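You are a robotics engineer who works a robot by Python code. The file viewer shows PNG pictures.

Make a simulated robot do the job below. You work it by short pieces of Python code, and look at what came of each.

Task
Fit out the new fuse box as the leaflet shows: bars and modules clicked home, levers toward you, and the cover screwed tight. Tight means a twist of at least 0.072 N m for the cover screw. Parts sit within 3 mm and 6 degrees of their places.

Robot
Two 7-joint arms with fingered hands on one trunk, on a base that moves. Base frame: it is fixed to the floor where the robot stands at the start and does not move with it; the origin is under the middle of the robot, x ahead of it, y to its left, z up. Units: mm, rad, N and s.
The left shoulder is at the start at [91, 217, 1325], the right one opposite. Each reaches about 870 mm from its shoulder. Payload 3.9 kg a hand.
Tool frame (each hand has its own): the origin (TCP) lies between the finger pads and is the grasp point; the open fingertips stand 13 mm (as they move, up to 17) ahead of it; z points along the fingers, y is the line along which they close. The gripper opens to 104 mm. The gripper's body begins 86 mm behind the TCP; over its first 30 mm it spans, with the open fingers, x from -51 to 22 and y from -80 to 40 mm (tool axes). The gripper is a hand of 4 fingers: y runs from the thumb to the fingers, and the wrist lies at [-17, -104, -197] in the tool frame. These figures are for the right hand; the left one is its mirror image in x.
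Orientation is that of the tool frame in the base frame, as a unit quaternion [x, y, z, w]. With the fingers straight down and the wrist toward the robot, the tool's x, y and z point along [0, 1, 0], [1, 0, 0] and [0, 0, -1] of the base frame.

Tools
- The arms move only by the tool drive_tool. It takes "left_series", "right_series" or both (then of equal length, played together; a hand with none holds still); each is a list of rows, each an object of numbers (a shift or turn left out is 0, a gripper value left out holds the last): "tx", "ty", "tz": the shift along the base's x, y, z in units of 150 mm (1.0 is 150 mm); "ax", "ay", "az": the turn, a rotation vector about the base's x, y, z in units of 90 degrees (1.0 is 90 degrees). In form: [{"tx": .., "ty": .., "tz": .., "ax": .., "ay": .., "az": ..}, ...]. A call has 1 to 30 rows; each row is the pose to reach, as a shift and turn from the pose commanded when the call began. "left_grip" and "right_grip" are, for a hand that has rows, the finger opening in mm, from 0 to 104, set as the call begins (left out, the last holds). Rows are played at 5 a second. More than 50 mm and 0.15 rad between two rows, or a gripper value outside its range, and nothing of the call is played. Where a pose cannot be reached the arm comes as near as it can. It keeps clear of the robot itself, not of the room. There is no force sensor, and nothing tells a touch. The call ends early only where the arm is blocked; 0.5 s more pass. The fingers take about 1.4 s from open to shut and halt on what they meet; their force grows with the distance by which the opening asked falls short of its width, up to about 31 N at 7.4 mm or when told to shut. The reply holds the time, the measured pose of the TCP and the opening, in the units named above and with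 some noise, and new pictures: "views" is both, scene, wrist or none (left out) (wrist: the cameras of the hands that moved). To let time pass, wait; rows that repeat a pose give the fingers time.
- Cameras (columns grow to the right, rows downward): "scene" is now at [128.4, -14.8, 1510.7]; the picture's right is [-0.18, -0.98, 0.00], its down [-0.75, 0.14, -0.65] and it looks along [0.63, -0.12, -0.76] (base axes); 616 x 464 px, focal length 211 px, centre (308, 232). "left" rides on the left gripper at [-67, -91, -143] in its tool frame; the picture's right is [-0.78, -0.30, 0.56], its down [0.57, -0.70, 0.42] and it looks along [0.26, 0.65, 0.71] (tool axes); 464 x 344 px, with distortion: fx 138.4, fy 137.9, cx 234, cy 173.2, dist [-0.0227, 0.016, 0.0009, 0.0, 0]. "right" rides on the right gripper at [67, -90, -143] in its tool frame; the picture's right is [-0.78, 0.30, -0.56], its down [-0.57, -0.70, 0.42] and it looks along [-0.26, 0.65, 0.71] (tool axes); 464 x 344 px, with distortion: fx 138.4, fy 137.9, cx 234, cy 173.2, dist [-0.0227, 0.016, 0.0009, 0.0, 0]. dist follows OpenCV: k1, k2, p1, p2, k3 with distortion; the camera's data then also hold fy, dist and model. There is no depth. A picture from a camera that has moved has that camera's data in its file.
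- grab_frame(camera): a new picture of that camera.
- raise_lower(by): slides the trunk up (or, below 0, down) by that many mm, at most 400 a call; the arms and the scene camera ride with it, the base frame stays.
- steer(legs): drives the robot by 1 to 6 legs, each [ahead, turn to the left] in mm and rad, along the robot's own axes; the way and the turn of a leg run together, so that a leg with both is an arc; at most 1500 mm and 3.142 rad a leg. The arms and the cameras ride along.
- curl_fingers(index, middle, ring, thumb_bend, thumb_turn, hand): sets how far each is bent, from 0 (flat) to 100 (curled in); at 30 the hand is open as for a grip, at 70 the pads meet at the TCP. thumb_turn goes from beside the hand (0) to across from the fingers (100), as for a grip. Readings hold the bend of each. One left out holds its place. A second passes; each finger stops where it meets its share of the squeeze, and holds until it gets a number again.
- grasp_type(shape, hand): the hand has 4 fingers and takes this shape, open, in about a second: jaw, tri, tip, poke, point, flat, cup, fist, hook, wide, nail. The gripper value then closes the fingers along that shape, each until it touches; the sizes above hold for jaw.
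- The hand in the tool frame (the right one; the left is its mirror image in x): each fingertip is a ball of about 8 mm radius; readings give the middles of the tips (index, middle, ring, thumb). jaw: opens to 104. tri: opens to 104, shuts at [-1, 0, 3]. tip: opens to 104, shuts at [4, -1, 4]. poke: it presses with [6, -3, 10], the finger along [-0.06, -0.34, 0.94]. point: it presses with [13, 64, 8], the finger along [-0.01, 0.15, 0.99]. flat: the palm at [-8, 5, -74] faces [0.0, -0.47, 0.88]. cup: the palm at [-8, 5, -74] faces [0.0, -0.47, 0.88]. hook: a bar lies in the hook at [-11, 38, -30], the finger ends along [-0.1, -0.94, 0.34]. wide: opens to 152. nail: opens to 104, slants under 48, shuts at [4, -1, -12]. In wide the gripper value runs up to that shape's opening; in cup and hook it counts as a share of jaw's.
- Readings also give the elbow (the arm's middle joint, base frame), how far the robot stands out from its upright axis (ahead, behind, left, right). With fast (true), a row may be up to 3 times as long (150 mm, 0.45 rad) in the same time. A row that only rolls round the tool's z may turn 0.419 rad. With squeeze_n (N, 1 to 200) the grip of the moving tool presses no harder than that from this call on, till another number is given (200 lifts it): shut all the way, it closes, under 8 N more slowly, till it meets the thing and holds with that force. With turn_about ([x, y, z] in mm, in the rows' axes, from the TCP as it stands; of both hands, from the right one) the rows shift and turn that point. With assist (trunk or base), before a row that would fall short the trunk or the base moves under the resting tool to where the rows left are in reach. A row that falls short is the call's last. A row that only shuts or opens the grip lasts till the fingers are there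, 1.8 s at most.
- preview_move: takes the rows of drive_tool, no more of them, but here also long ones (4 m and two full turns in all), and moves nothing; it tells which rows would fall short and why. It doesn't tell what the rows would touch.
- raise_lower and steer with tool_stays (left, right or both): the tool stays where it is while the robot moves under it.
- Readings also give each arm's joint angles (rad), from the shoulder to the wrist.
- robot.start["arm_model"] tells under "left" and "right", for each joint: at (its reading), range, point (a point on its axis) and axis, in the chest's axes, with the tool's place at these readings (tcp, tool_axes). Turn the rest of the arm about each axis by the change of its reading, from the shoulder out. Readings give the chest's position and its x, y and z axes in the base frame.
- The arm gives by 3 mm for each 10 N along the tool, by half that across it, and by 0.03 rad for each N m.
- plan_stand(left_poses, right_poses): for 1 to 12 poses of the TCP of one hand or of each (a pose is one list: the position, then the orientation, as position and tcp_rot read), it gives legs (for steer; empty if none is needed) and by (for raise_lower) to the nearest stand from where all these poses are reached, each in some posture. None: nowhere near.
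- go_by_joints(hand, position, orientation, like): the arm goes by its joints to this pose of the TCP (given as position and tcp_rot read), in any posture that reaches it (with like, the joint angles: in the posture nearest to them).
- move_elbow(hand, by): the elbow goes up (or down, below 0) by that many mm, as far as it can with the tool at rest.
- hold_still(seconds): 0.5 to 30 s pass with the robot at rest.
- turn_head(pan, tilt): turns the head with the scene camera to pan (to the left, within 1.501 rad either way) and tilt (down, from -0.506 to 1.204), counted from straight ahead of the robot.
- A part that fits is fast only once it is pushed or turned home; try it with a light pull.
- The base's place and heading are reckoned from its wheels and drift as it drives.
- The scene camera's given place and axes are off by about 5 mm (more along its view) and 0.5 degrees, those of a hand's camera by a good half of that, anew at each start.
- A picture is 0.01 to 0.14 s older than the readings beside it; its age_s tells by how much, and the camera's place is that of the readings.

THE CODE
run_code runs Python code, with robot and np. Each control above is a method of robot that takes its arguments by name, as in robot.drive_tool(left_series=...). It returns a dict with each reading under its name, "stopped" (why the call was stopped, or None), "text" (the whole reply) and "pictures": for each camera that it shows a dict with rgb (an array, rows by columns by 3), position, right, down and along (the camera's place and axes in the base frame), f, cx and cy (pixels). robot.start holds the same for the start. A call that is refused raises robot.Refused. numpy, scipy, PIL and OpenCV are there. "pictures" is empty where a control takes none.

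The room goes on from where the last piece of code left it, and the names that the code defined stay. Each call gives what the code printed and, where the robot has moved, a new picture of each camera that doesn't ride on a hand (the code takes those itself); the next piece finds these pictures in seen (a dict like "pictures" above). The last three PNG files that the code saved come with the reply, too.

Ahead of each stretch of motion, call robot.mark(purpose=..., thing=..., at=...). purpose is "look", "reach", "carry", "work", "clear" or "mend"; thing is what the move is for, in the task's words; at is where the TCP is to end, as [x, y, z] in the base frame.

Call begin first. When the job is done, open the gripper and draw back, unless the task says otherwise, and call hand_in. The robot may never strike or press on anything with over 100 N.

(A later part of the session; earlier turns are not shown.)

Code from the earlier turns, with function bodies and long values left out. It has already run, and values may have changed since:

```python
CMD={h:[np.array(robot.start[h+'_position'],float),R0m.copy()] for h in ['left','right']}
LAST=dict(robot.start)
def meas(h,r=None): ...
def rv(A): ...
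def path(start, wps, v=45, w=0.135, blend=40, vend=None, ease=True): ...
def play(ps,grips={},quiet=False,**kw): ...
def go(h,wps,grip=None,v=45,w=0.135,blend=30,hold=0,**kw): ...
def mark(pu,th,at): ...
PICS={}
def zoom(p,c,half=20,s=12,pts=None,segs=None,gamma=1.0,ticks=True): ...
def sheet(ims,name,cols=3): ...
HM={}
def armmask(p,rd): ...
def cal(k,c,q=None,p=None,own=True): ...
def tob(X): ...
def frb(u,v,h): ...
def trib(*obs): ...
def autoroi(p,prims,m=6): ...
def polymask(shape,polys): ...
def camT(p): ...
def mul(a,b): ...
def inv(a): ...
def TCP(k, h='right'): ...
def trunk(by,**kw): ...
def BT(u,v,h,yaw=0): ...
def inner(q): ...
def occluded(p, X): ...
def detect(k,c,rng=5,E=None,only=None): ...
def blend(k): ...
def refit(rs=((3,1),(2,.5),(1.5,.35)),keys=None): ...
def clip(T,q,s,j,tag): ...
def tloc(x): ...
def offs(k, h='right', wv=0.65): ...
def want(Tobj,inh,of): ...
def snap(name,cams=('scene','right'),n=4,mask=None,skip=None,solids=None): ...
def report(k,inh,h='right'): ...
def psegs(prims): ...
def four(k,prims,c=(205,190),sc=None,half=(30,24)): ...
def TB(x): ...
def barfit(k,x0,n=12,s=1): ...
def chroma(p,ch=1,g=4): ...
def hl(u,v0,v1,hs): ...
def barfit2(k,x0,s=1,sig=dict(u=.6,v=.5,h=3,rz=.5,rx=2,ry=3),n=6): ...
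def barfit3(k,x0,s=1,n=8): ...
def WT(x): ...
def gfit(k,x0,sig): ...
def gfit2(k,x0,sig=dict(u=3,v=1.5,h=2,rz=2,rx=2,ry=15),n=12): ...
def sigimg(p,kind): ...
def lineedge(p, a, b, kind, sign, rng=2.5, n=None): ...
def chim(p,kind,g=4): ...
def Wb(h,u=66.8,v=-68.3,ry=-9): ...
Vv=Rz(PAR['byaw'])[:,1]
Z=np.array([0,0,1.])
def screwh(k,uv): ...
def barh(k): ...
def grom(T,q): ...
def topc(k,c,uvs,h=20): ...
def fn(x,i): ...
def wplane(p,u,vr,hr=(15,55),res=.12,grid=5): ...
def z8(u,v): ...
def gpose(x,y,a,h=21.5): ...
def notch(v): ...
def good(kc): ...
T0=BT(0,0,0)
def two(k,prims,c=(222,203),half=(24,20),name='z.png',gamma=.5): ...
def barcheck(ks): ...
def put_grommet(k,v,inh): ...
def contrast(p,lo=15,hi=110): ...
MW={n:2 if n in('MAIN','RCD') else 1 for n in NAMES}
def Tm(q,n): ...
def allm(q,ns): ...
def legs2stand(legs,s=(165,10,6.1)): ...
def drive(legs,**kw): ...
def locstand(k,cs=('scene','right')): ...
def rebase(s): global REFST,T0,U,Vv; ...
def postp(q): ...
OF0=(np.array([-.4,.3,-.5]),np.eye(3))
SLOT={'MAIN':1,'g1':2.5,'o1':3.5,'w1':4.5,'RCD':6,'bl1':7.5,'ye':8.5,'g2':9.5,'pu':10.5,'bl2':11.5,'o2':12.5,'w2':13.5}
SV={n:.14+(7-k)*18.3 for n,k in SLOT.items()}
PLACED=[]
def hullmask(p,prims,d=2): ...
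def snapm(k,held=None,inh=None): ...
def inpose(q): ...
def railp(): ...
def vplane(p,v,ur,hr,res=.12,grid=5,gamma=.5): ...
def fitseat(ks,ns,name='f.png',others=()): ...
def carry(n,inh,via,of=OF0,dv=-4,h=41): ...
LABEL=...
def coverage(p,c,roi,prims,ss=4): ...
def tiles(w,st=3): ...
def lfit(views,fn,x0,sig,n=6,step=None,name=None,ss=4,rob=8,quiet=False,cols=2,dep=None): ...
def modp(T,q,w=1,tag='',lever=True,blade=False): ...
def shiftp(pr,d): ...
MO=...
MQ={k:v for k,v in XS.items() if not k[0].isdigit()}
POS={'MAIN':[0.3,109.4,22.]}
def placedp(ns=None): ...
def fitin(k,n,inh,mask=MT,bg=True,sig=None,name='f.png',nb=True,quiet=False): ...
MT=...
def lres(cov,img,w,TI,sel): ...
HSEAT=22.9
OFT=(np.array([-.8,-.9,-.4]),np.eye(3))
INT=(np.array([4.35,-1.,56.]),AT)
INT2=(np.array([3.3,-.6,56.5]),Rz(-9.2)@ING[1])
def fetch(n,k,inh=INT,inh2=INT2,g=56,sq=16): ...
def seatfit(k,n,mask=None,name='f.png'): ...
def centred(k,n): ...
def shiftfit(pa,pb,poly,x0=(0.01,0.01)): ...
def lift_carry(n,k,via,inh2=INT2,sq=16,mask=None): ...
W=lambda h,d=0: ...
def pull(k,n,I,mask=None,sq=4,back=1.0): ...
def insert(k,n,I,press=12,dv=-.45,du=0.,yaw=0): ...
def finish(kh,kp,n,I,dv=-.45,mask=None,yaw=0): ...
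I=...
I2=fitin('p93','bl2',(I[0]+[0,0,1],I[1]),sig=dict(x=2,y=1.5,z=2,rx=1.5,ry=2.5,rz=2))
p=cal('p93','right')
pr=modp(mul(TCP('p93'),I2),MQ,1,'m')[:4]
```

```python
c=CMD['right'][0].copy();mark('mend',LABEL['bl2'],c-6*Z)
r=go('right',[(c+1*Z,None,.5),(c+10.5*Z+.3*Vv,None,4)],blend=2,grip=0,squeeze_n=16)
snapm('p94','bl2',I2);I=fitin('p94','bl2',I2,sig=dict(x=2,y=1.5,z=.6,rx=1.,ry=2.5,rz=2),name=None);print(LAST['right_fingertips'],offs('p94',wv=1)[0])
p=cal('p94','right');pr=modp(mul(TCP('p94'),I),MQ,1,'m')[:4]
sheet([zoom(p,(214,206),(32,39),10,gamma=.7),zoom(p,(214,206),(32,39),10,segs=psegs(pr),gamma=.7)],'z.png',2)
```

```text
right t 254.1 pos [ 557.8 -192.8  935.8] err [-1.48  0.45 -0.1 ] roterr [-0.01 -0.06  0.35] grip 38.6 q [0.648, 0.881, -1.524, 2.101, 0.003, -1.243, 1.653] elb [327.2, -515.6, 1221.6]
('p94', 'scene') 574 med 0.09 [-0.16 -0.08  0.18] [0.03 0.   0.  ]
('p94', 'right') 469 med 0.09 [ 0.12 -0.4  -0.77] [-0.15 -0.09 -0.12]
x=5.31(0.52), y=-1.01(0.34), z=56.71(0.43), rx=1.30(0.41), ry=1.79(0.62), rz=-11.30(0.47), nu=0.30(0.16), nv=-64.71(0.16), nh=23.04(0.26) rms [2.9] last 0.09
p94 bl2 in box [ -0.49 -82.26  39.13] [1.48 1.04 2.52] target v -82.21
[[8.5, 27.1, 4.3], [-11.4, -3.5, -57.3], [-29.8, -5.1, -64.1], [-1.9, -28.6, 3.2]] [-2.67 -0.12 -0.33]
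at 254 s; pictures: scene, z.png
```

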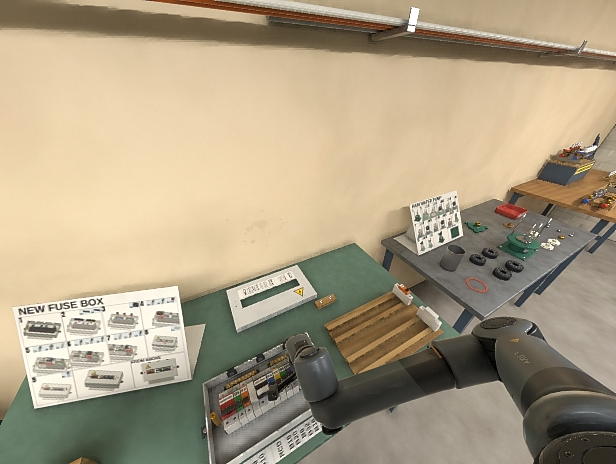

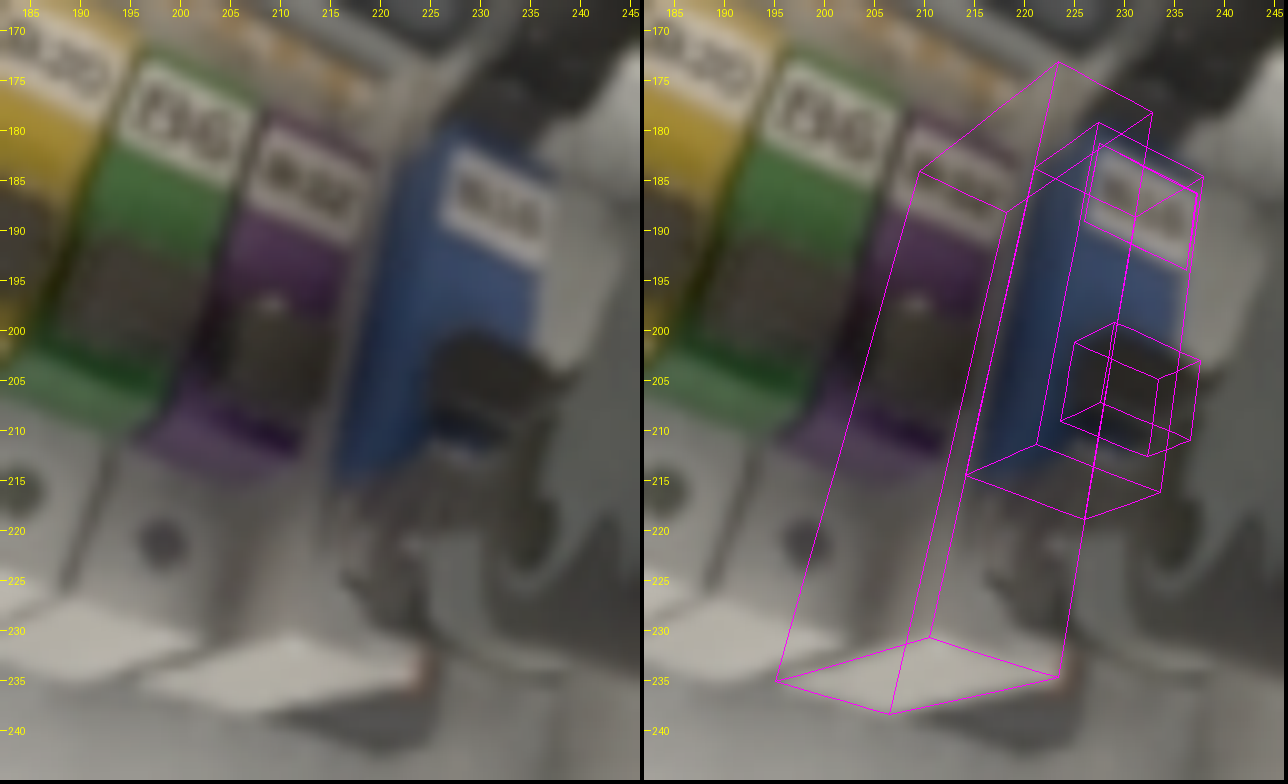

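```python
def insert(k,n,I,press=12.5,dv=-.15,du=0.,yaw=0,h0=38.5):
    of=offs(k,wv=.85);W=lambda h,d=0:want(BT(du,SV[n]+dv+d,h,yaw),I,of)
    mark('work',LABEL[n],W(HSEAT)[0])
    r=go('right',[W(h0)+(3,),W(29)+(4,)],blend=6)
    h=tob(mul(meas('right'),I)[0])[2]
    if h>32.3: print('RESISTS at',h);return False
    r=go('right',[W(23)+(4,),W(press)+(3,)],blend=4,hold=2)
    print('module by readings',tob(mul(meas('right'),I)[0]),'force ~%.0f N'%(3.3*(meas('right')[0][2]-CMD['right'][0][2]-of[0][2])),r['right_fingertips'])
    return True
def finish(kh,kp,n,I,dv=-.15,mask=None,yaw=0,h0=38.5):
    if not insert(kh,n,I,dv=dv,yaw=yaw,h0=h0): return False
    snapm(kp+'a',n,I);b=seatfit(kp+'a',n,mask,name=None);print('true-cmd',offs(kp+'a',wv=1)[0]@T0[1],'free',offs(kh,wv=1)[0]@T0[1])
    if b[2]>24.6: print('NOT DOWN');return False
    b=pull(kp,n,I,mask,back=0)
    if b[2]>=24.6: return False
    PLACED.append(n);POS[n]=[.2,b[1]-.4,HSEAT,b[3]];return True
ok=finish('p94','p95','bl2',I,yaw=.6,h0=37.5)
```

```text
right t 255.2 pos [ 556.8 -192.7  926. ] err [-1.47 -0.66  0.16] roterr [-0.13 -0.    0.11] grip 38.6 q [0.63, 0.84, -1.536, 2.063, -0.044, -1.286, 1.682] elb [326.2, -509.1, 1212.1]
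right t 256.9 pos [ 558.1 -192.   919.6] err [-0.17  0.04 10.26] roterr [0.29 0.22 0.12] grip 38.0 q [0.621, 0.826, -1.532, 2.035, -0.044, -1.267, 1.682] elb [327.4, -505.9, 1206.7]
module by readings [  2.26 -82.21  23.08] force ~35 N [[9.7, 26.1, 3.9], [-11.4, -3.5, -57.3], [-29.8, -5.1, -64.1], [-1.7, -27.6, 2.5]]
('p95a', 'scene') 574 med 0.10 [-0.16  0.01  0.17] [0.04 0.   0.01]
('p95a', 'right') 374 med 0.09 [-0.44  0.1  -0.99] [-0.15 -0.1  -0.07]
p95a bl2 seat [[  0.13 -82.11  23.65   0.  ]
 [  0.1  -82.07  23.68  -0.11]] target v -82.21
true-cmd [-1.99  1.29 10.27] free [-2.67  0.18 -0.33]
right t 258.7 pos [ 555.9 -193.   926.6] err [-2.37 -0.96  0.6 ] roterr [ 0.03 -0.17  0.12] grip 40.2 q [0.634, 0.843, -1.541, 2.065, -0.044, -1.286, 1.688] elb [326.6, -507.5, 1212.0]
('p95', 'scene') 576 med 0.09 [-0.16 -0.02  0.12] [0.04 0.01 0.  ]
('p95', 'right') 392 med 0.08 [ 0.21 -0.28 -1.03] [-0.11 -0.16 -0.17]
p95 bl2 seat [[  0.1  -84.14  24.88  -0.2 ]
 [ -0.37 -82.81  28.41   0.14]] target v -82.21
TCP h 85.9, cmd h 86.3 CAME UP? [[8.7, 28.5, 4.0], [-11.3, -3.1, -54.8], [-30.2, -4.8, -61.5], [-1.0, -28.9, 2.4]]
at 259 s; pictures: scene, g.png
```

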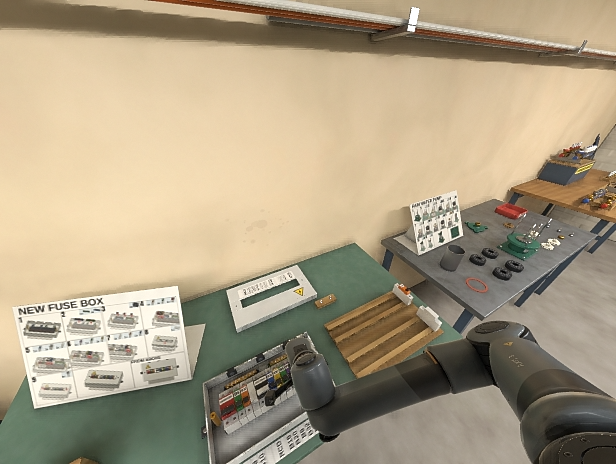

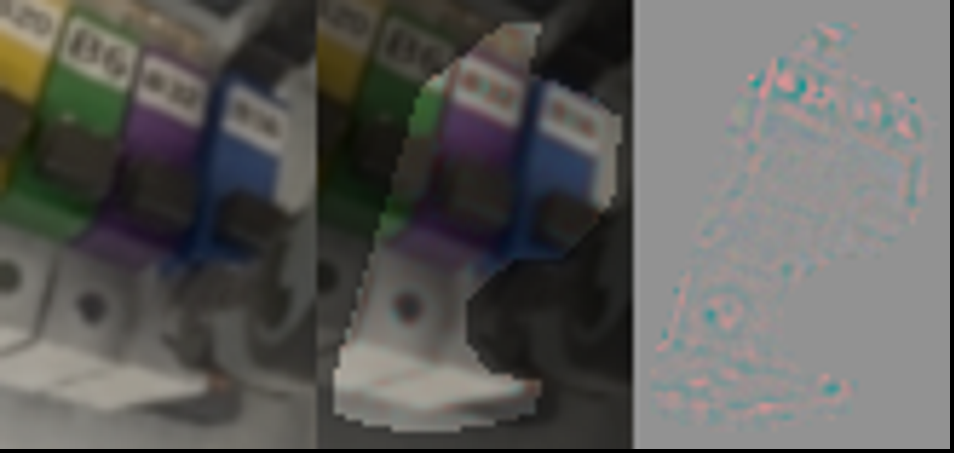

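```python
sheet([zoom(cal(k,'right'),(200,205),(48,42),6.5,gamma=.7) for k in['p90','p92','p93','p94','p95a','p95']],'z.png',3)
def rowfit(ks,ns,name='f.png',masks=None,h0=23.2,sg=(.7,.7,3,1)):
    x0={}
    for n in ns:x0.update({n+'u':0,n+'v':SV[n],n+'h':h0[n] if isinstance(h0,dict) else h0,n+'a':0})
    def fn(q,i):
        o=[]
        for n in ns:o+=modp(BT(q[n+'u'],q[n+'v'],q[n+'h'],q[n+'a']),MQ,MW[n],n,n[0]!='w')
        return o
    views=[]
    for i,(k,c) in enumerate(ks):
        p=cal(k,c);hm=polymask(p['rgb'].shape,[masks[i]]) if masks and masks[i] else (HM[c] if c!='scene' else armmask(PICS[k][c],PICS[k]['read']))
        views.append((p,c,np.maximum(hm,1-hullmask(p,fn(x0,0),3)),autoroi(p,fn(x0,0),6)))
    ot=[m for m in PLACED if m not in ns and min(abs(SLOT[m]-SLOT[n]) for n in ns)<1.6]
    q=lfit(views,lambda q,i:fn(q,i)+railp()+placedp(ot),x0,{k:sg['uvha'.index(k[-1])] for k in x0},n=6,name=name,ss=3,quiet=True)
    print(ks,'; '.join('%s u%.1f dv%.1f h%.1f a%.1f'%(n,q[n+'u'],q[n+'v']-SV[n],q[n+'h'],q[n+'a']) for n in ns));return q
rowfit([('p95','right')],['ye','g2','pu','bl2'],masks=[MT],h0=dict(ye=23,g2=23,pu=26,bl2=28))
rowfit([('p95a','right')],['ye','g2','pu','bl2'],masks=[MT],name=None);
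rowfit([('p93','right')],['ye','g2','pu','bl2'],masks=[MT],h0=dict(ye=23,g2=23,pu=23,bl2=28),name=None);
```

```text
[('p95', 'right')] ye u0.0 dv-0.2 h23.6 a0.2; g2 u-0.0 dv-0.1 h23.6 a1.1; pu u-0.0 dv-0.2 h23.6 a1.8; bl2 u-0.4 dv-0.7 h28.4 a0.1
[('p95a', 'right')] ye u0.1 dv0.0 h23.7 a0.2; g2 u0.2 dv-0.1 h23.3 a1.3; pu u0.2 dv0.1 h23.6 a1.9; bl2 u0.0 dv0.3 h23.8 a-0.1
[('p93', 'right')] ye u-0.0 dv-0.0 h23.9 a0.3; g2 u0.1 dv-0.0 h23.6 a1.3; pu u0.3 dv-0.2 h23.4 a1.7; bl2 u0.0 dv-1.5 h28.9 a-0.3
at 259 s; pictures: z.png, f.png
```

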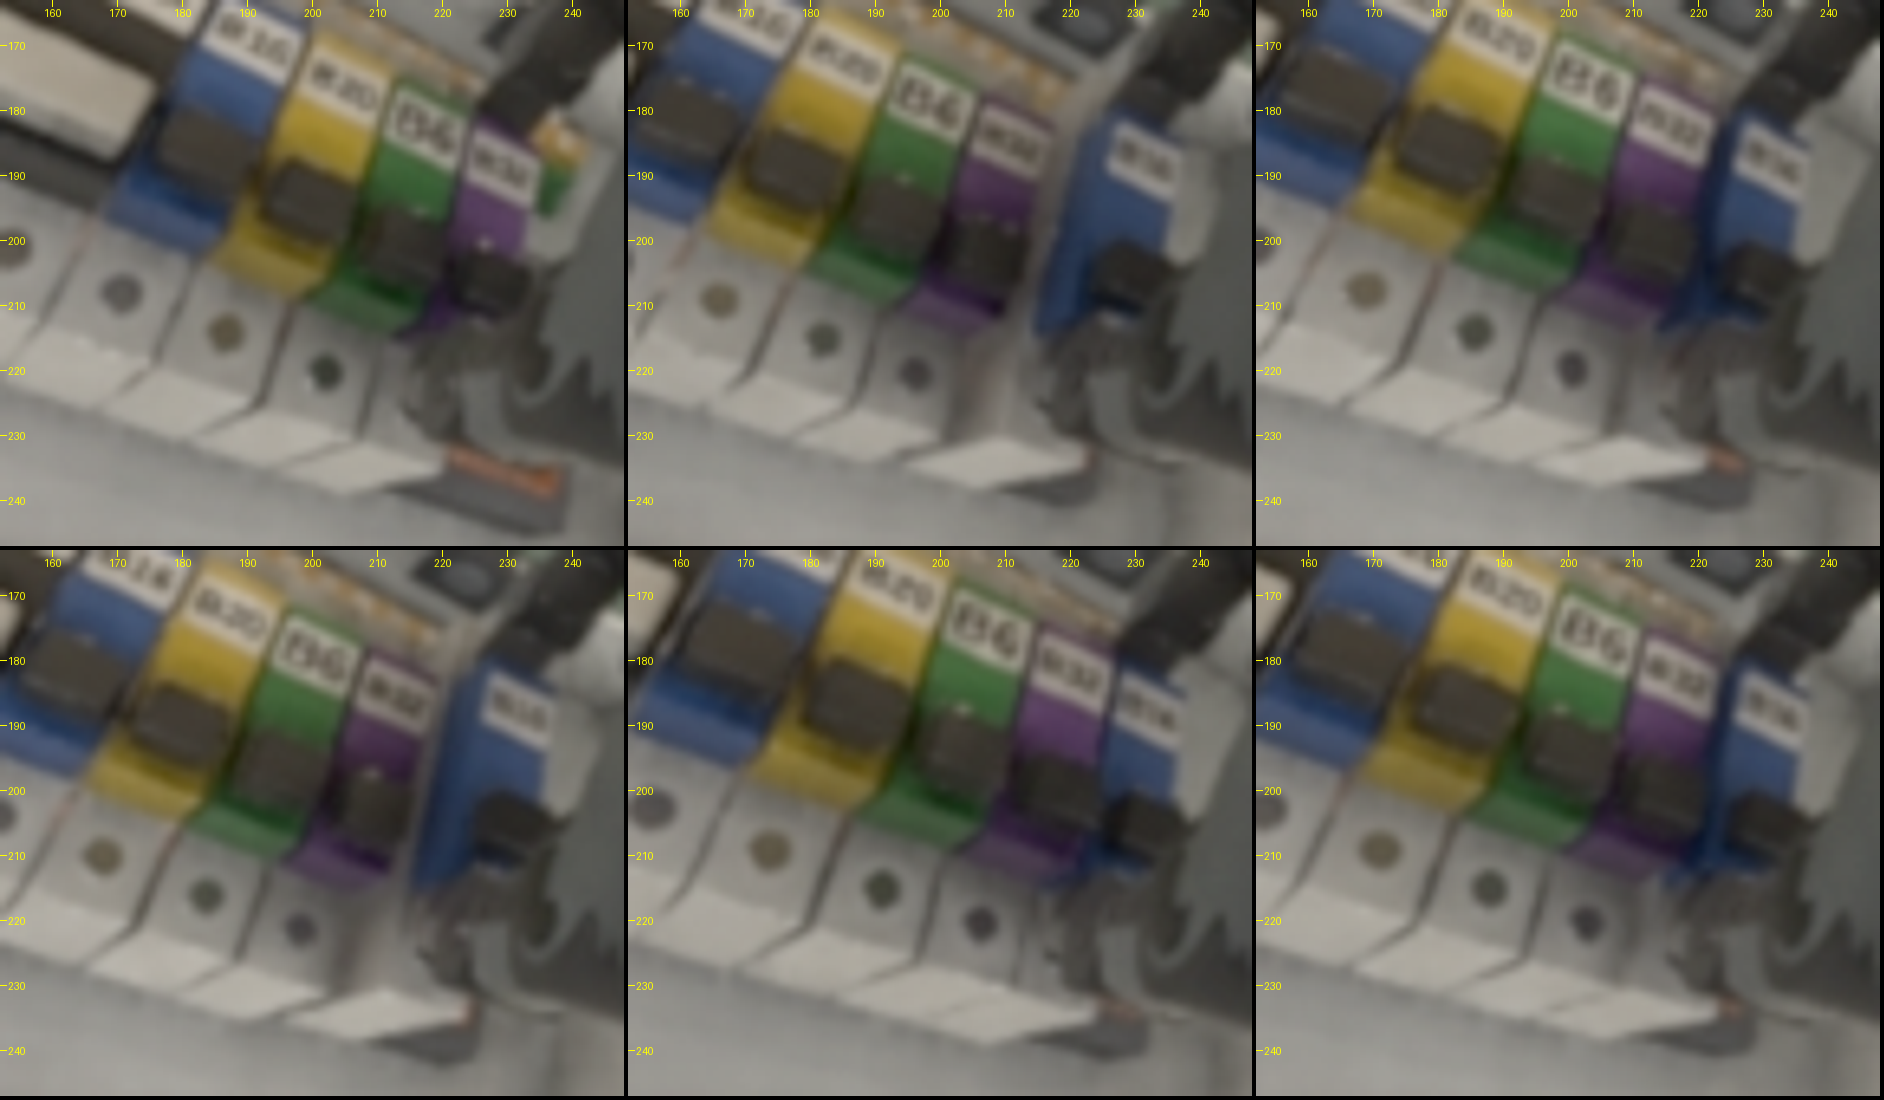

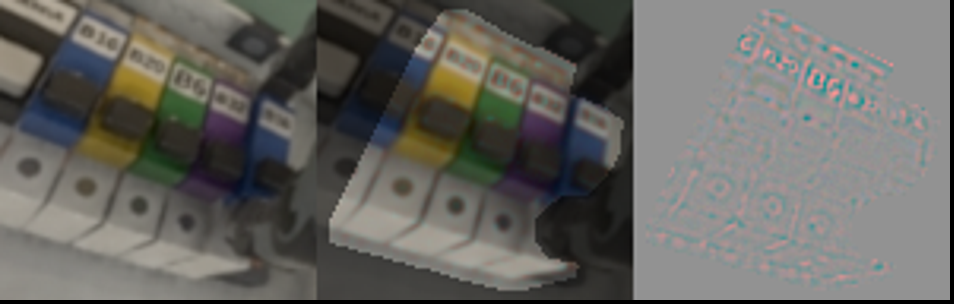

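```python
POS['pu']=[.15,-64.2,23.2,1.8];POS['g2']=[.1,-45.9,23.2,1.2]
c=CMD['right'][0].copy();mark('mend',LABEL['bl2'],c-6*Z)
r=go('right',[(c+1*Z,None,.5),(c+9.5*Z-.5*Vv,None,4)],blend=2,grip=0,squeeze_n=16)
snapm('p96','bl2',I);I=fitin('p96','bl2',(I[0]+[0,0,.5],I[1]),sig=dict(x=2,y=1.5,z=.7,rx=1.5,ry=2.5,rz=2),name=None,nb=False);print(LAST['right_fingertips'],offs('p96',wv=1)[0]@T0[1])
p=cal('p96','right');pr=modp(mul(TCP('p96'),I),MQ,1,'m')[:4]
sheet([zoom(p,(214,206),(32,39),10,gamma=.7),zoom(p,(214,206),(32,39),10,segs=psegs(pr),gamma=.7)],'z.png',2)
```

```text
right t 260.4 pos [ 555.4 -193.4  935. ] err [-2.92 -0.86 -0.5 ] roterr [ 0.03 -0.01  0.12] grip 37.7 q [0.639, 0.855, -1.529, 2.094, -0.03, -1.304, 1.677] elb [324.4, -511.1, 1214.5]
('p96', 'scene') 573 med 0.10 [-0.21 -0.06  0.12] [ 0.03  0.01 -0.  ]
('p96', 'right') 422 med 0.09 [ 0.26 -0.27 -0.18] [-0.05 -0.13 -0.07]
x=3.86(0.59), y=-0.75(0.37), z=56.93(0.48), rx=1.24(0.46), ry=1.09(0.65), rz=-12.50(0.49) rms [2.7] last 0.22
p96 bl2 in box [ -0.36 -84.86  38.59] [-0.65  0.03  1.73] target v -82.21
[[8.5, 26.9, 4.0], [-11.3, -3.0, -56.8], [-30.1, -5.2, -63.6], [-2.5, -26.9, 3.6]] [-2.83 -0.32 -0.2 ]
at 260 s; pictures: scene, z.png
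```

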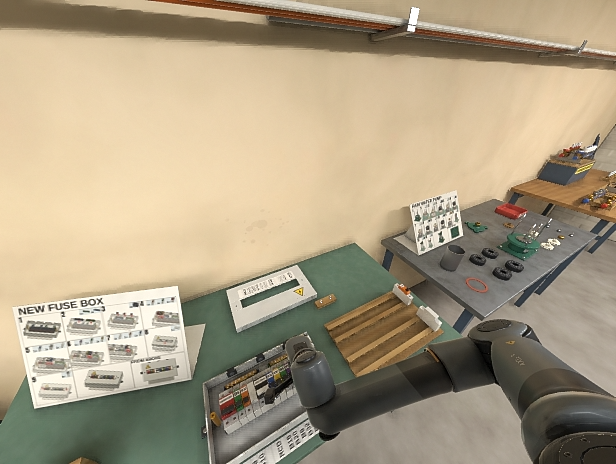

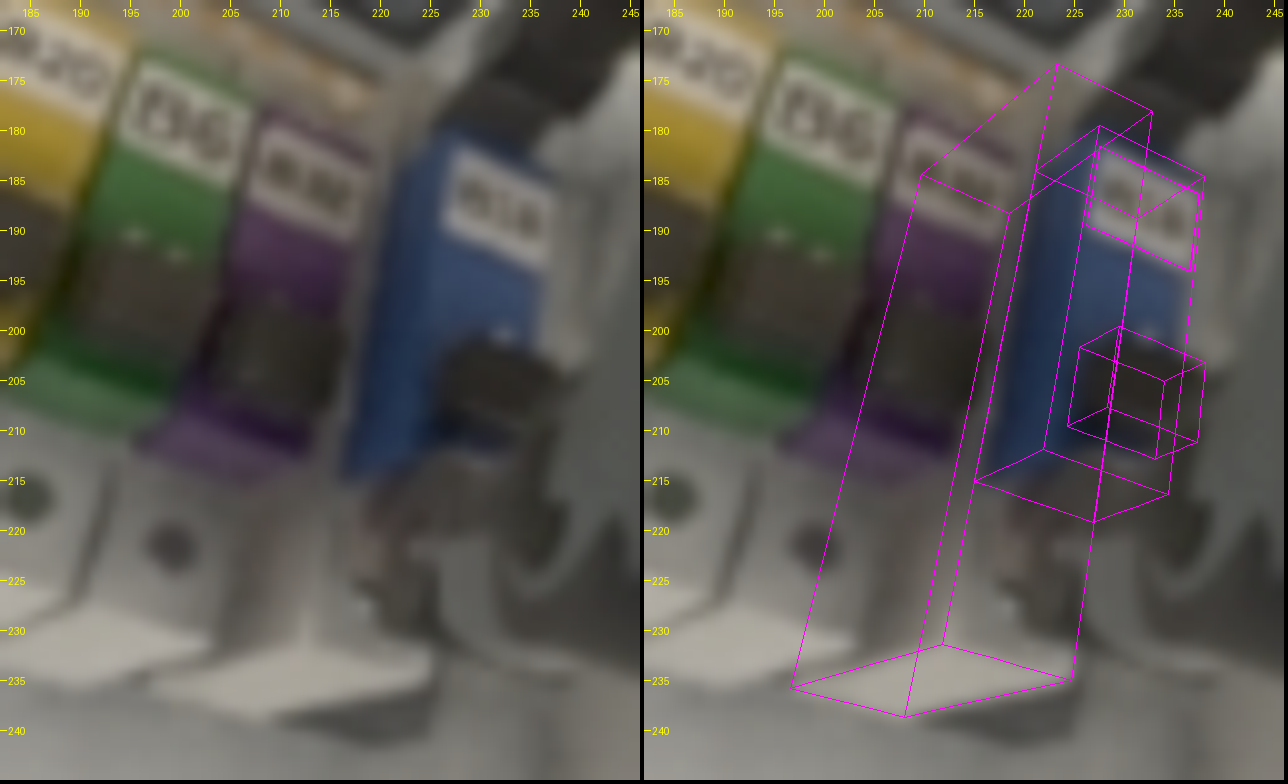

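```python
ok=insert('p96','bl2',I,press=9,dv=-.1,yaw=1.3,h0=37.5)
snapm('p97','bl2',I);print('true-cmd',offs('p97',wv=1)[0]@T0[1],tob(TCP('p97')[0]))
rowfit([('p97','right')],['ye','g2','pu','bl2'],masks=[MT],sg=(.7,.7,3,2));
I3=fitin('p97','bl2',I,sig=dict(x=2,y=1.5,z=2,rx=1.5,ry=2.5,rz=2),name=None,nb=False)
zoom(cal('p97','right'),(205,205),(42,42),10,gamma=.7).save('z.png')
```

```text
right t 261.6 pos [ 557.6 -191.   925.4] err [-0.85 -0.43 -0.53] roterr [-0.03  0.13  0.22] grip 37.7 q [0.625, 0.838, -1.529, 2.063, -0.037, -1.285, 1.688] elb [326.5, -506.8, 1208.6]
right t 263.5 pos [ 557.1 -190.7  919.2] err [-1.35 -0.13 13.27] roterr [0.14 0.29 0.06] grip 38.2 q [0.632, 0.827, -1.538, 2.035, -0.03, -1.265, 1.7] elb [327.8, -507.4, 1210.0]
module by readings [  1.34 -81.79  22.52] force ~45 N [[9.1, 26.7, 4.0], [-11.3, -3.0, -56.8], [-30.1, -5.2, -63.6], [-4.5, -28.4, 2.0]]
('p97', 'scene') 574 med 0.09 [-0.22 -0.03  0.19] [ 0.04  0.01 -0.  ]
('p97', 'right') 378 med 0.07 [-0.18 -0.92 -0.79] [-0.17 -0.16  0.  ]
true-cmd [-2.09  0.48 13.41] [ -0.37 -84.14  79.65]
[('p97', 'right')] ye u0.0 dv0.0 h23.7 a0.3; g2 u0.1 dv0.1 h23.5 a1.3; pu u0.2 dv0.1 h23.5 a2.0; bl2 u0.0 dv0.3 h23.7 a1.5
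x=3.45(0.57), y=-1.37(0.33), z=55.27(0.51), rx=0.79(0.47), ry=0.83(0.62), rz=-11.82(0.54) rms [2.7] last 0.12
p97 bl2 in box [ -0.35 -81.46  24.32] [-0.02 -0.    0.35] target v -82.21
at 264 s; pictures: scene, f.png, z.png
```

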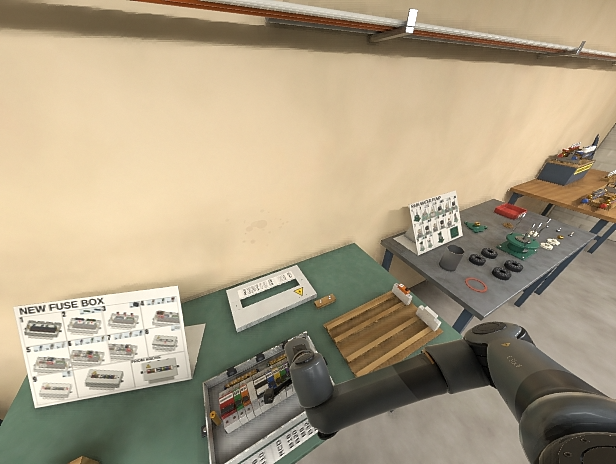

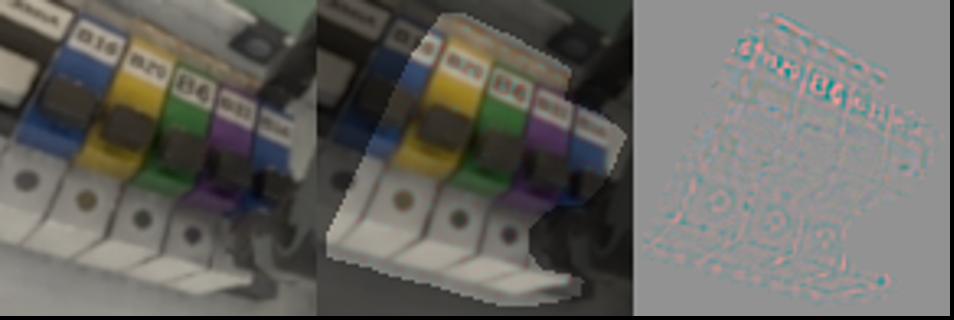

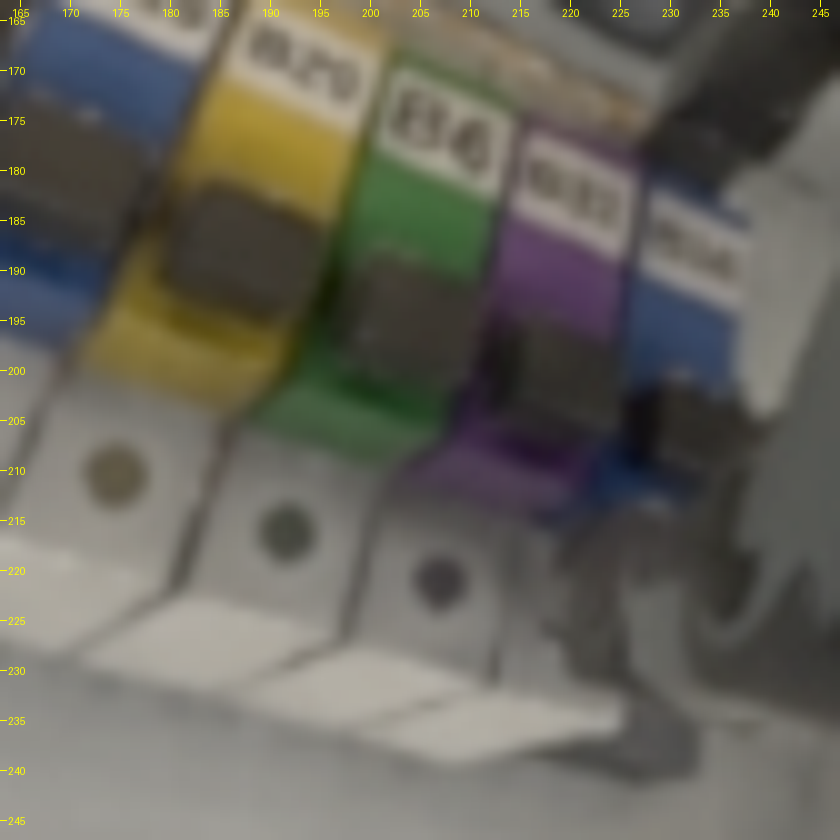

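```python
c=CMD['right'][0].copy()
go('right',[(c+13.8*Z,None,5)],blend=0,grip=36,squeeze_n=3,hold=1)
snapm('p98','bl2',I);print('true-cmd',offs('p98',wv=1)[0]@T0[1],tob(TCP('p98')[0]),LAST['right_fingertips'])
q=rowfit([('p98','right')],['g2','pu','bl2'],masks=[MT],sg=(.7,.7,3,2),name=None)
go('right',[(c+17.3*Z,None,1.5)],blend=0)
snapm('p99','bl2',I);print('true-cmd',offs('p99',wv=1)[0]@T0[1],tob(TCP('p99')[0]),LAST['right_fingertips'])
q=rowfit([('p99','right')],['g2','pu','bl2'],masks=[MT],sg=(.7,.7,3,2),h0=dict(g2=23.3,pu=23.3,bl2=25))
```

```text
right t 264.8 pos [ 557.9 -192.   918.3] err [-0.55 -1.43 -1.43] roterr [-0.03  0.13  0.22] grip 40.2 q [0.627, 0.833, -1.538, 2.046, -0.042, -1.274, 1.696] elb [327.5, -507.6, 1207.0]
('p98', 'scene') 577 med 0.09 [-0.16  0.    0.17] [0.04 0.01 0.  ]
('p98', 'right') 374 med 0.08 [ 0.38 -0.83 -0.87] [-0.12 -0.09 -0.03]
true-cmd [-2.13 -0.53  0.17] [ -0.42 -85.15  80.21] [[9.2, 27.6, 4.1], [-10.9, -3.3, -53.8], [-30.1, -5.6, -61.9], [-3.3, -29.0, 2.2]]
[('p98', 'right')] g2 u-0.1 dv-0.2 h23.6 a1.2; pu u0.1 dv-0.3 h23.4 a1.8; bl2 u-0.3 dv0.3 h24.1 a0.3
right t 265.7 pos [ 558.  -191.3  921.7] err [-0.45 -0.73 -1.53] roterr [-0.02  0.29  0.22] grip 40.7 q [0.627, 0.834, -1.536, 2.053, -0.04, -1.276, 1.695] elb [325.2, -509.0, 1208.0]
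('p99', 'scene') 574 med 0.09 [-0.16 -0.04  0.17] [0.04 0.01 0.  ]
('p99', 'right') 380 med 0.08 [ 0.15 -0.31 -0.92] [-0.14 -0.1  -0.1 ]
true-cmd [-2.48 -0.59 -2.14] [ -0.76 -85.21  81.4 ] [[9.2, 27.6, 4.1], [-10.6, -3.0, -52.3], [-30.3, -6.3, -59.7], [-1.5, -29.0, 3.0]]
[('p99', 'right')] g2 u0.1 dv-0.1 h23.4 a1.2; pu u0.2 dv-0.0 h23.5 a1.8; bl2 u0.1 dv0.1 h23.6 a0.9
at 266 s; pictures: scene, f.png
```

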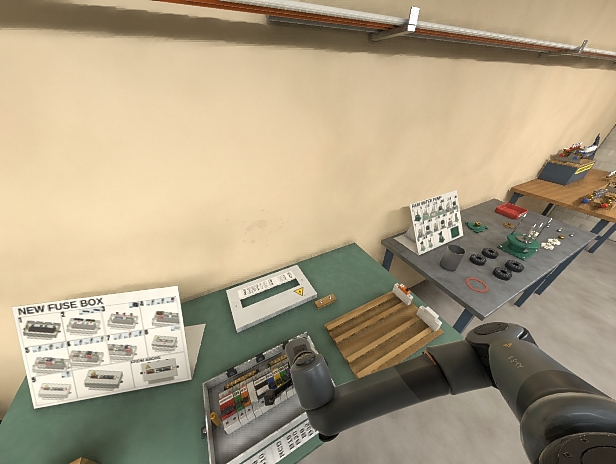

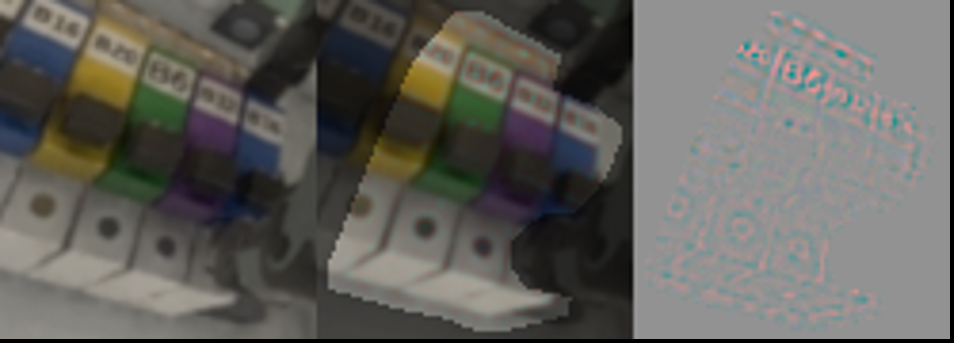

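```python
PLACED.append('bl2');POS['bl2']=[.1,SV['bl2']-.2,23.2,1.]
def fetch(n,k,inh=INT,inh2=INT2,g=56,sq=16):
    G=want(Tm(MQ,n),inh,OFT);c=CMD['right'][0].copy();b=tob(c);gb=tob(G[0])
    mark('reach',LABEL[n],G[0])
    wp=[(c-.5*Z,None,.4),(frb(b[0],b[1],108),None,22)] if b[2]<100 else []
    a=np.array([b[0],b[1],0]);d=np.array([gb[0],gb[1],0])-a;d/=np.linalg.norm(d)
    wp+=[(frb(*(a+25*d+[0,0,122])),G[1]),(frb(*(gb*[1,1,0]-25*d+[0,0,122])),G[1]),(G[0]+28*Z,G[1],30),(G[0],G[1],13)]
    go('right',wp,grip=g,blend=16,squeeze_n=sq)
    snapm(k);J=fitin(k,n,inh,mask=MO,bg=False,sig=dict(x=2.5,y=2.5,z=1,rx=.5,ry=.5,rz=.7),name=None,quiet=True)
    print('in hand: fit',J[0],'by camera pose',mul(inv(TCP(k)),Tm(MQ,n))[0])
    return J
J=fetch('o2','p100')
if centred('p100','o2'): I=lift_carry('o2','p101',[(62,-590,128),(20,-195,152),(0,-120,148)])
q=rowfit([('p101','right')],['ye','g2','pu','bl2'],masks=[[(213,185),(224,170),(248,145),(300,145),(300,250),(193,250),(192,235),(202,228)]],sg=(.7,.7,3,2))
```

```text
right t 271.2 pos [ 677.9 -695.8  919.3] err [-0.27 -1.01  1.53] roterr [0.01 0.09 0.01] grip 56.0 q [1.175, 1.119, -2.396, 0.981, 0.997, 0.342, 1.206] elb [362.8, -548.6, 1346.4]
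('p100', 'scene') 685 med 0.09 [-0.1   0.08  0.15] [0.04 0.   0.01]
('p100', 'right') 153 med 0.10 [-1.72 -0.06  1.31] [-0.02  0.03  0.13]
p100 o2 in box [  62.81 -594.95   21.38] [ 0.12  0.2  -0.49] target v -100.51
in hand: fit [ 4.98 -0.46 55.64] by camera pose [ 4.24 -0.96 55.35]
right t 272.7 pos [ 677.5 -696.   919.3] err [-0.67 -1.21  1.53] roterr [0.01 0.09 0.01] grip 39.5 q [1.175, 1.119, -2.398, 0.981, 0.997, 0.342, 1.206] elb [359.0, -548.8, 1346.4]
[[9.6, 26.3, 4.3], [-10.7, -2.8, -50.8], [-30.0, -6.9, -58.2], [-1.8, -28.5, 2.9]]
right t 276.9 pos [ 561.7 -214.8  938. ] err [ 0.82 -1.13 -0.59] roterr [-0.07  0.17  0.41] grip 38.5 q [0.784, 0.976, -1.646, 2.135, 0.049, -1.173, 1.751] elb [341.7, -533.7, 1256.7]
('p101', 'scene') 600 med 0.09 [-0.19 -0.04  0.09] [0.04 0.01 0.  ]
('p101', 'right') 458 med 0.08 [ 0.22 -0.59 -1.46] [-0.1  -0.09 -0.04]
x=5.13(0.48), y=-1.04(0.30), z=56.84(0.48), rx=0.44(0.38), ry=0.45(0.55), rz=-8.92(0.38), nu=0.23(0.15), nv=-82.34(0.16), nh=23.31(0.24) rms [2.8] last 0.09
p101 o2 in box [  -0.48 -103.16   42.32] [0.53 0.69 0.08] target v -100.51
[[9.6, 26.3, 4.3], [-11.0, -1.9, -57.2], [-29.5, -3.8, -63.8], [-0.5, -29.1, 2.3]]
[('p101', 'right')] ye u0.4 dv-0.1 h22.9 a0.1; g2 u-0.0 dv0.0 h23.7 a1.6; pu u0.2 dv-0.1 h23.4 a1.6; bl2 u0.2 dv-0.1 h23.6 a1.1
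at 277 s; pictures: scene, z.png, f.png
```

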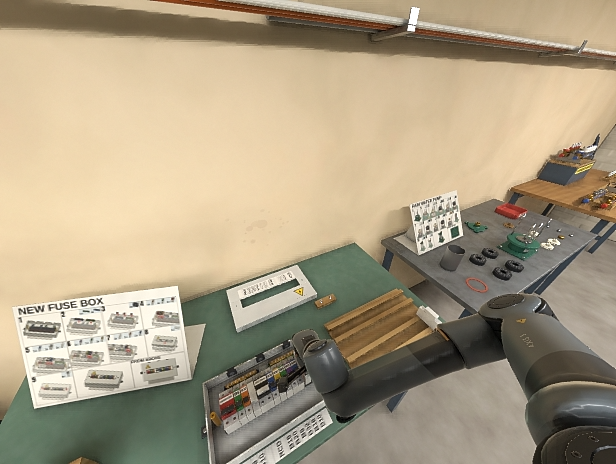

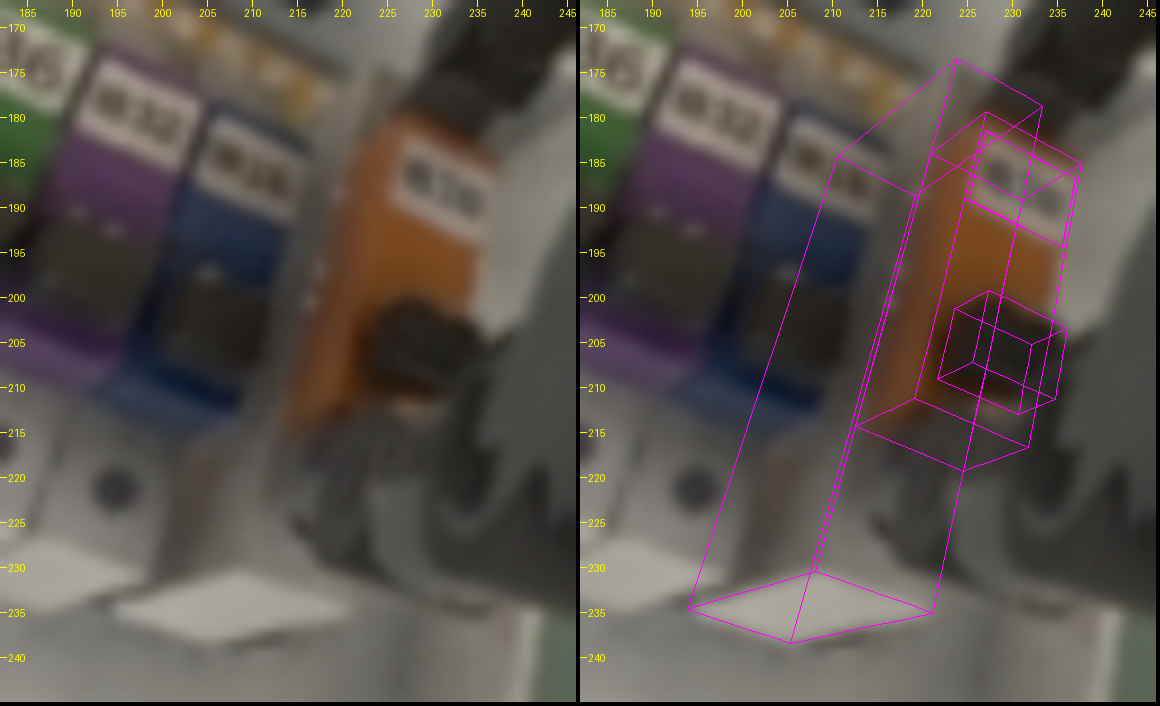

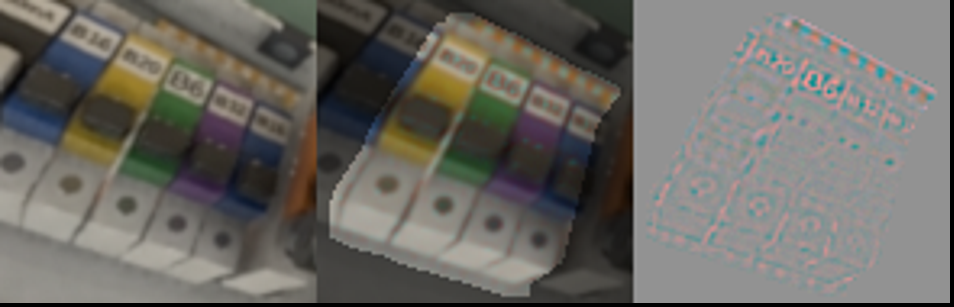

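```python
def finish(kh,kp,n,I,dv=-.1,mask=None,yaw=0,h0=38.5):
    if not insert(kh,n,I,press=9.5,dv=dv,yaw=yaw,h0=h0): return False
    snapm(kp+'a',n,I);ns=PLACED[-2:]+[n];o=offs(kp+'a',wv=1)[0];print('true-cmd',o@T0[1],'free',offs(kh,wv=1)[0]@T0[1])
    q=rowfit([(kp+'a','right')],ns,masks=[mask or MT],sg=(.7,.7,3,2),name=None)
    if q[n+'h']>24.6: print('NOT DOWN');return False
    c=CMD['right'][0].copy();e=o[2]+.4
    p=path(CMD['right'],[(c+e*Z,None,5)],blend=0);p+=[p[-1]]*2;p+=path(p[-1],[(c+(e+3.5)*Z,None,1.5)],blend=0)
    r=play({'right':p},{'right':36},squeeze_n=3)
    snapm(kp,n,I);print('true-cmd',offs(kp,wv=1)[0]@T0[1],tob(TCP(kp)[0]),LAST['right_fingertips'])
    q=rowfit([(kp,'right')],ns,masks=[mask or MT],sg=(.7,.7,3,2),h0={m:25 if m==n else 23.3 for m in ns},name='g.png')
    if q[n+'h']>=24.5: print('CAME UP?');return False
    PLACED.append(n);POS[n]=[.1,SV[n]-.1,23.3,q[n+'a']];return True
ok=finish('p101','p102','o2',I,yaw=.5)
if ok: J=fetch('w2','p103')
```

```text
right t 278.4 pos [ 559.  -212.4  925.3] err [-1.03 -1.83 -0.15] roterr [0.26 0.02 0.01] grip 38.5 q [0.757, 0.944, -1.656, 2.093, 0.0, -1.169, 1.768] elb [340.6, -528.0, 1250.1]
right t 280.2 pos [ 561.5 -210.6  918.3] err [ 1.47 -0.03 12.35] roterr [ 0.67  0.09 -0.15] grip 39.4 q [0.745, 0.929, -1.649, 2.063, -0.003, -1.152, 1.772] elb [338.9, -523.6, 1246.1]
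module by readings [  2.9  -99.56  21.78] force ~40 N [[9.6, 26.3, 4.3], [-11.0, -1.9, -57.2], [-29.5, -3.8, -63.8], [-1.5, -28.2, 2.0]]
('p102a', 'scene') 590 med 0.09 [-0.12 -0.13  0.04] [ 0.04  0.01 -0.  ]
('p102a', 'right') 371 med 0.08 [ 0.07 -0.12 -1.8 ] [-0.18 -0.07 -0.04]
true-cmd [-1.33  0.71 13.  ] free [-1.46 -0.51  0.26]
[('p102a', 'right')] pu u0.4 dv-0.2 h23.0 a1.8; bl2 u0.0 dv0.1 h23.7 a1.5; o2 u0.2 dv-0.0 h23.2 a0.5
right t 282.1 pos [ 558.9 -211.   923. ] err [-1.13 -0.43  0.16] roterr [ 0.18  0.1  -0.08] grip 41.1 q [0.763, 0.942, -1.663, 2.086, 0.0, -1.164, 1.773] elb [342.0, -524.4, 1247.3]
('p102', 'scene') 593 med 0.09 [-0.33 -0.05  0.11] [ 0.03  0.01 -0.01]
('p102', 'right') 366 med 0.08 [0.11 0.05 0.02] [-0.17 -0.12 -0.14]
true-cmd [-1.83 -0.61 -0.8 ] [  -0.82 -105.28   82.36] [[8.4, 27.5, 4.4], [-10.5, -3.2, -52.6], [-30.2, -6.5, -59.5], [-0.8, -29.3, 3.1]]
[('p102', 'right')] pu u0.4 dv-0.1 h23.2 a1.7; bl2 u0.1 dv0.1 h23.7 a1.3; o2 u0.0 dv0.2 h23.9 a1.0
right t 287.0 pos [ 552.6 -710.2  918.6] err [-2.52 -1.35  0.83] roterr [ 0.08 -0.15  0.01] grip 57.1 q [0.335, 1.491, -1.234, 1.237, -0.023, 0.257, 1.593] elb [208.9, -599.5, 1334.4]
('p103', 'scene') 658 med 0.10 [-0.22 -0.06  0.16] [0.04 0.01 0.  ]
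('p103', 'right') 223 med 0.08 [-1.08 -0.5   1.38] [-0.02  0.01  0.05]
p103 w2 in box [ -61.79 -595.49   20.34] [-0.07 -0.33 -0.16] target v -118.81
in hand: fit [ 4.58 -0.32 56.45] by camera pose [ 4.5  -0.16 55.12]
at 287 s; pictures: scene, g.png
```

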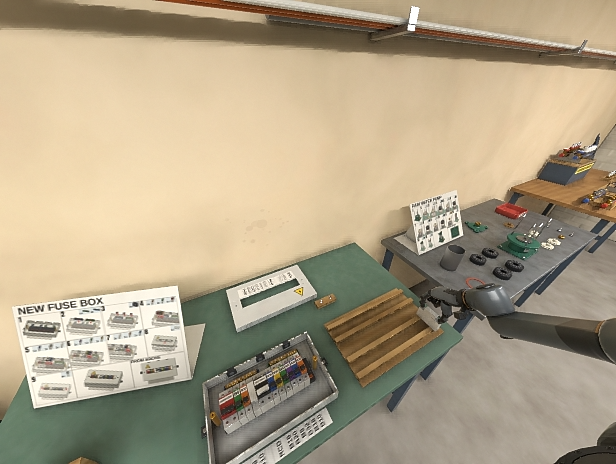

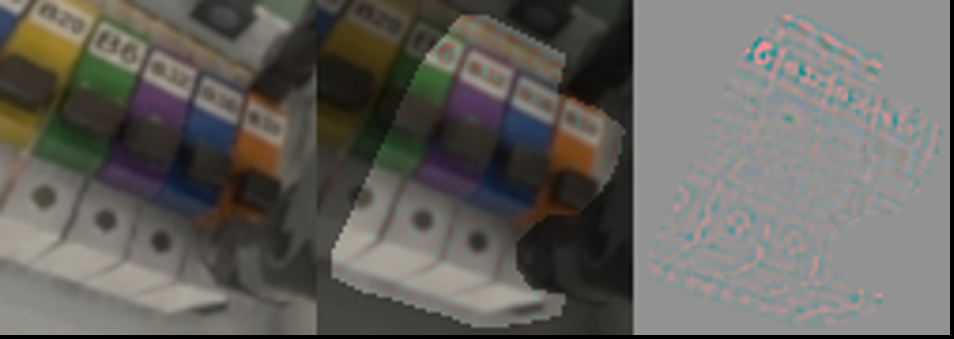

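```python
def carry(n,inh,via,of=OF0,dv=-4,h=41):
    H=want(BT(0,SV[n]+dv,h),inh,of);c=CMD['right'][0].copy()
    mark('carry',LABEL[n],H[0])
    return go('right',[(c+18*Z,None,20)]+[(frb(*x),None) for x in via]+[(H[0]+12*Z-2*Vv,H[1],25),(H[0],H[1],10)],blend=16)
assert centred('p103','w2')
I=lift_carry('w2','p104',[(-60,-590,128),(-12,-200,154),(1,-130,152)])
q=rowfit([('p104','right')],['g2','pu','bl2','o2'],masks=[[(213,185),(224,170),(248,145),(300,145),(300,250),(193,250),(192,235),(202,228)]],sg=(.7,.7,3,2))
```

```text
right t 288.5 pos [ 552.4 -710.1  918.5] err [-2.72 -1.25  0.73] roterr [ 0.   -0.07  0.01] grip 38.0 q [0.335, 1.492, -1.236, 1.239, -0.023, 0.255, 1.593] elb [204.7, -598.2, 1329.7]
[[8.6, 23.9, 4.2], [-11.4, -3.1, -49.9], [-29.3, -7.1, -58.9], [-2.2, -29.6, 3.8]]
right t 292.2 pos [ 562.5 -230.6  939.2] err [-0.46  1.26  0.61] roterr [-0.16 -0.07  0.41] grip 37.6 q [0.944, 1.033, -1.815, 2.149, 0.049, -1.107, 1.876] elb [357.2, -537.1, 1297.1]
('p104', 'scene') 604 med 0.09 [-0.22  0.01  0.1 ] [ 0.04  0.01 -0.  ]
('p104', 'right') 442 med 0.08 [ 0.81 -0.06 -0.5 ] [-0.04 -0.02 -0.06]
x=3.41(0.60), y=-1.62(0.37), z=56.49(0.68), rx=0.57(0.49), ry=-0.37(0.73), rz=-9.38(0.49), nu=0.16(0.16), nv=-100.71(0.16), nh=23.37(0.26) rms [2.6] last 0.19
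p104 w2 in box [  -2.03 -122.45   43.28] [-0.49  0.6   0.57] target v -118.81
[[9.2, 25.2, 4.2], [-11.2, -2.2, -57.0], [-29.2, -5.4, -64.0], [0.1, -30.2, 2.8]]
[('p104', 'right')] g2 u0.2 dv-0.2 h23.3 a1.3; pu u0.2 dv0.1 h23.4 a1.9; bl2 u0.2 dv-0.0 h23.1 a1.3; o2 u0.1 dv-0.0 h23.6 a0.6
at 292 s; pictures: scene, z.png, f.png
```

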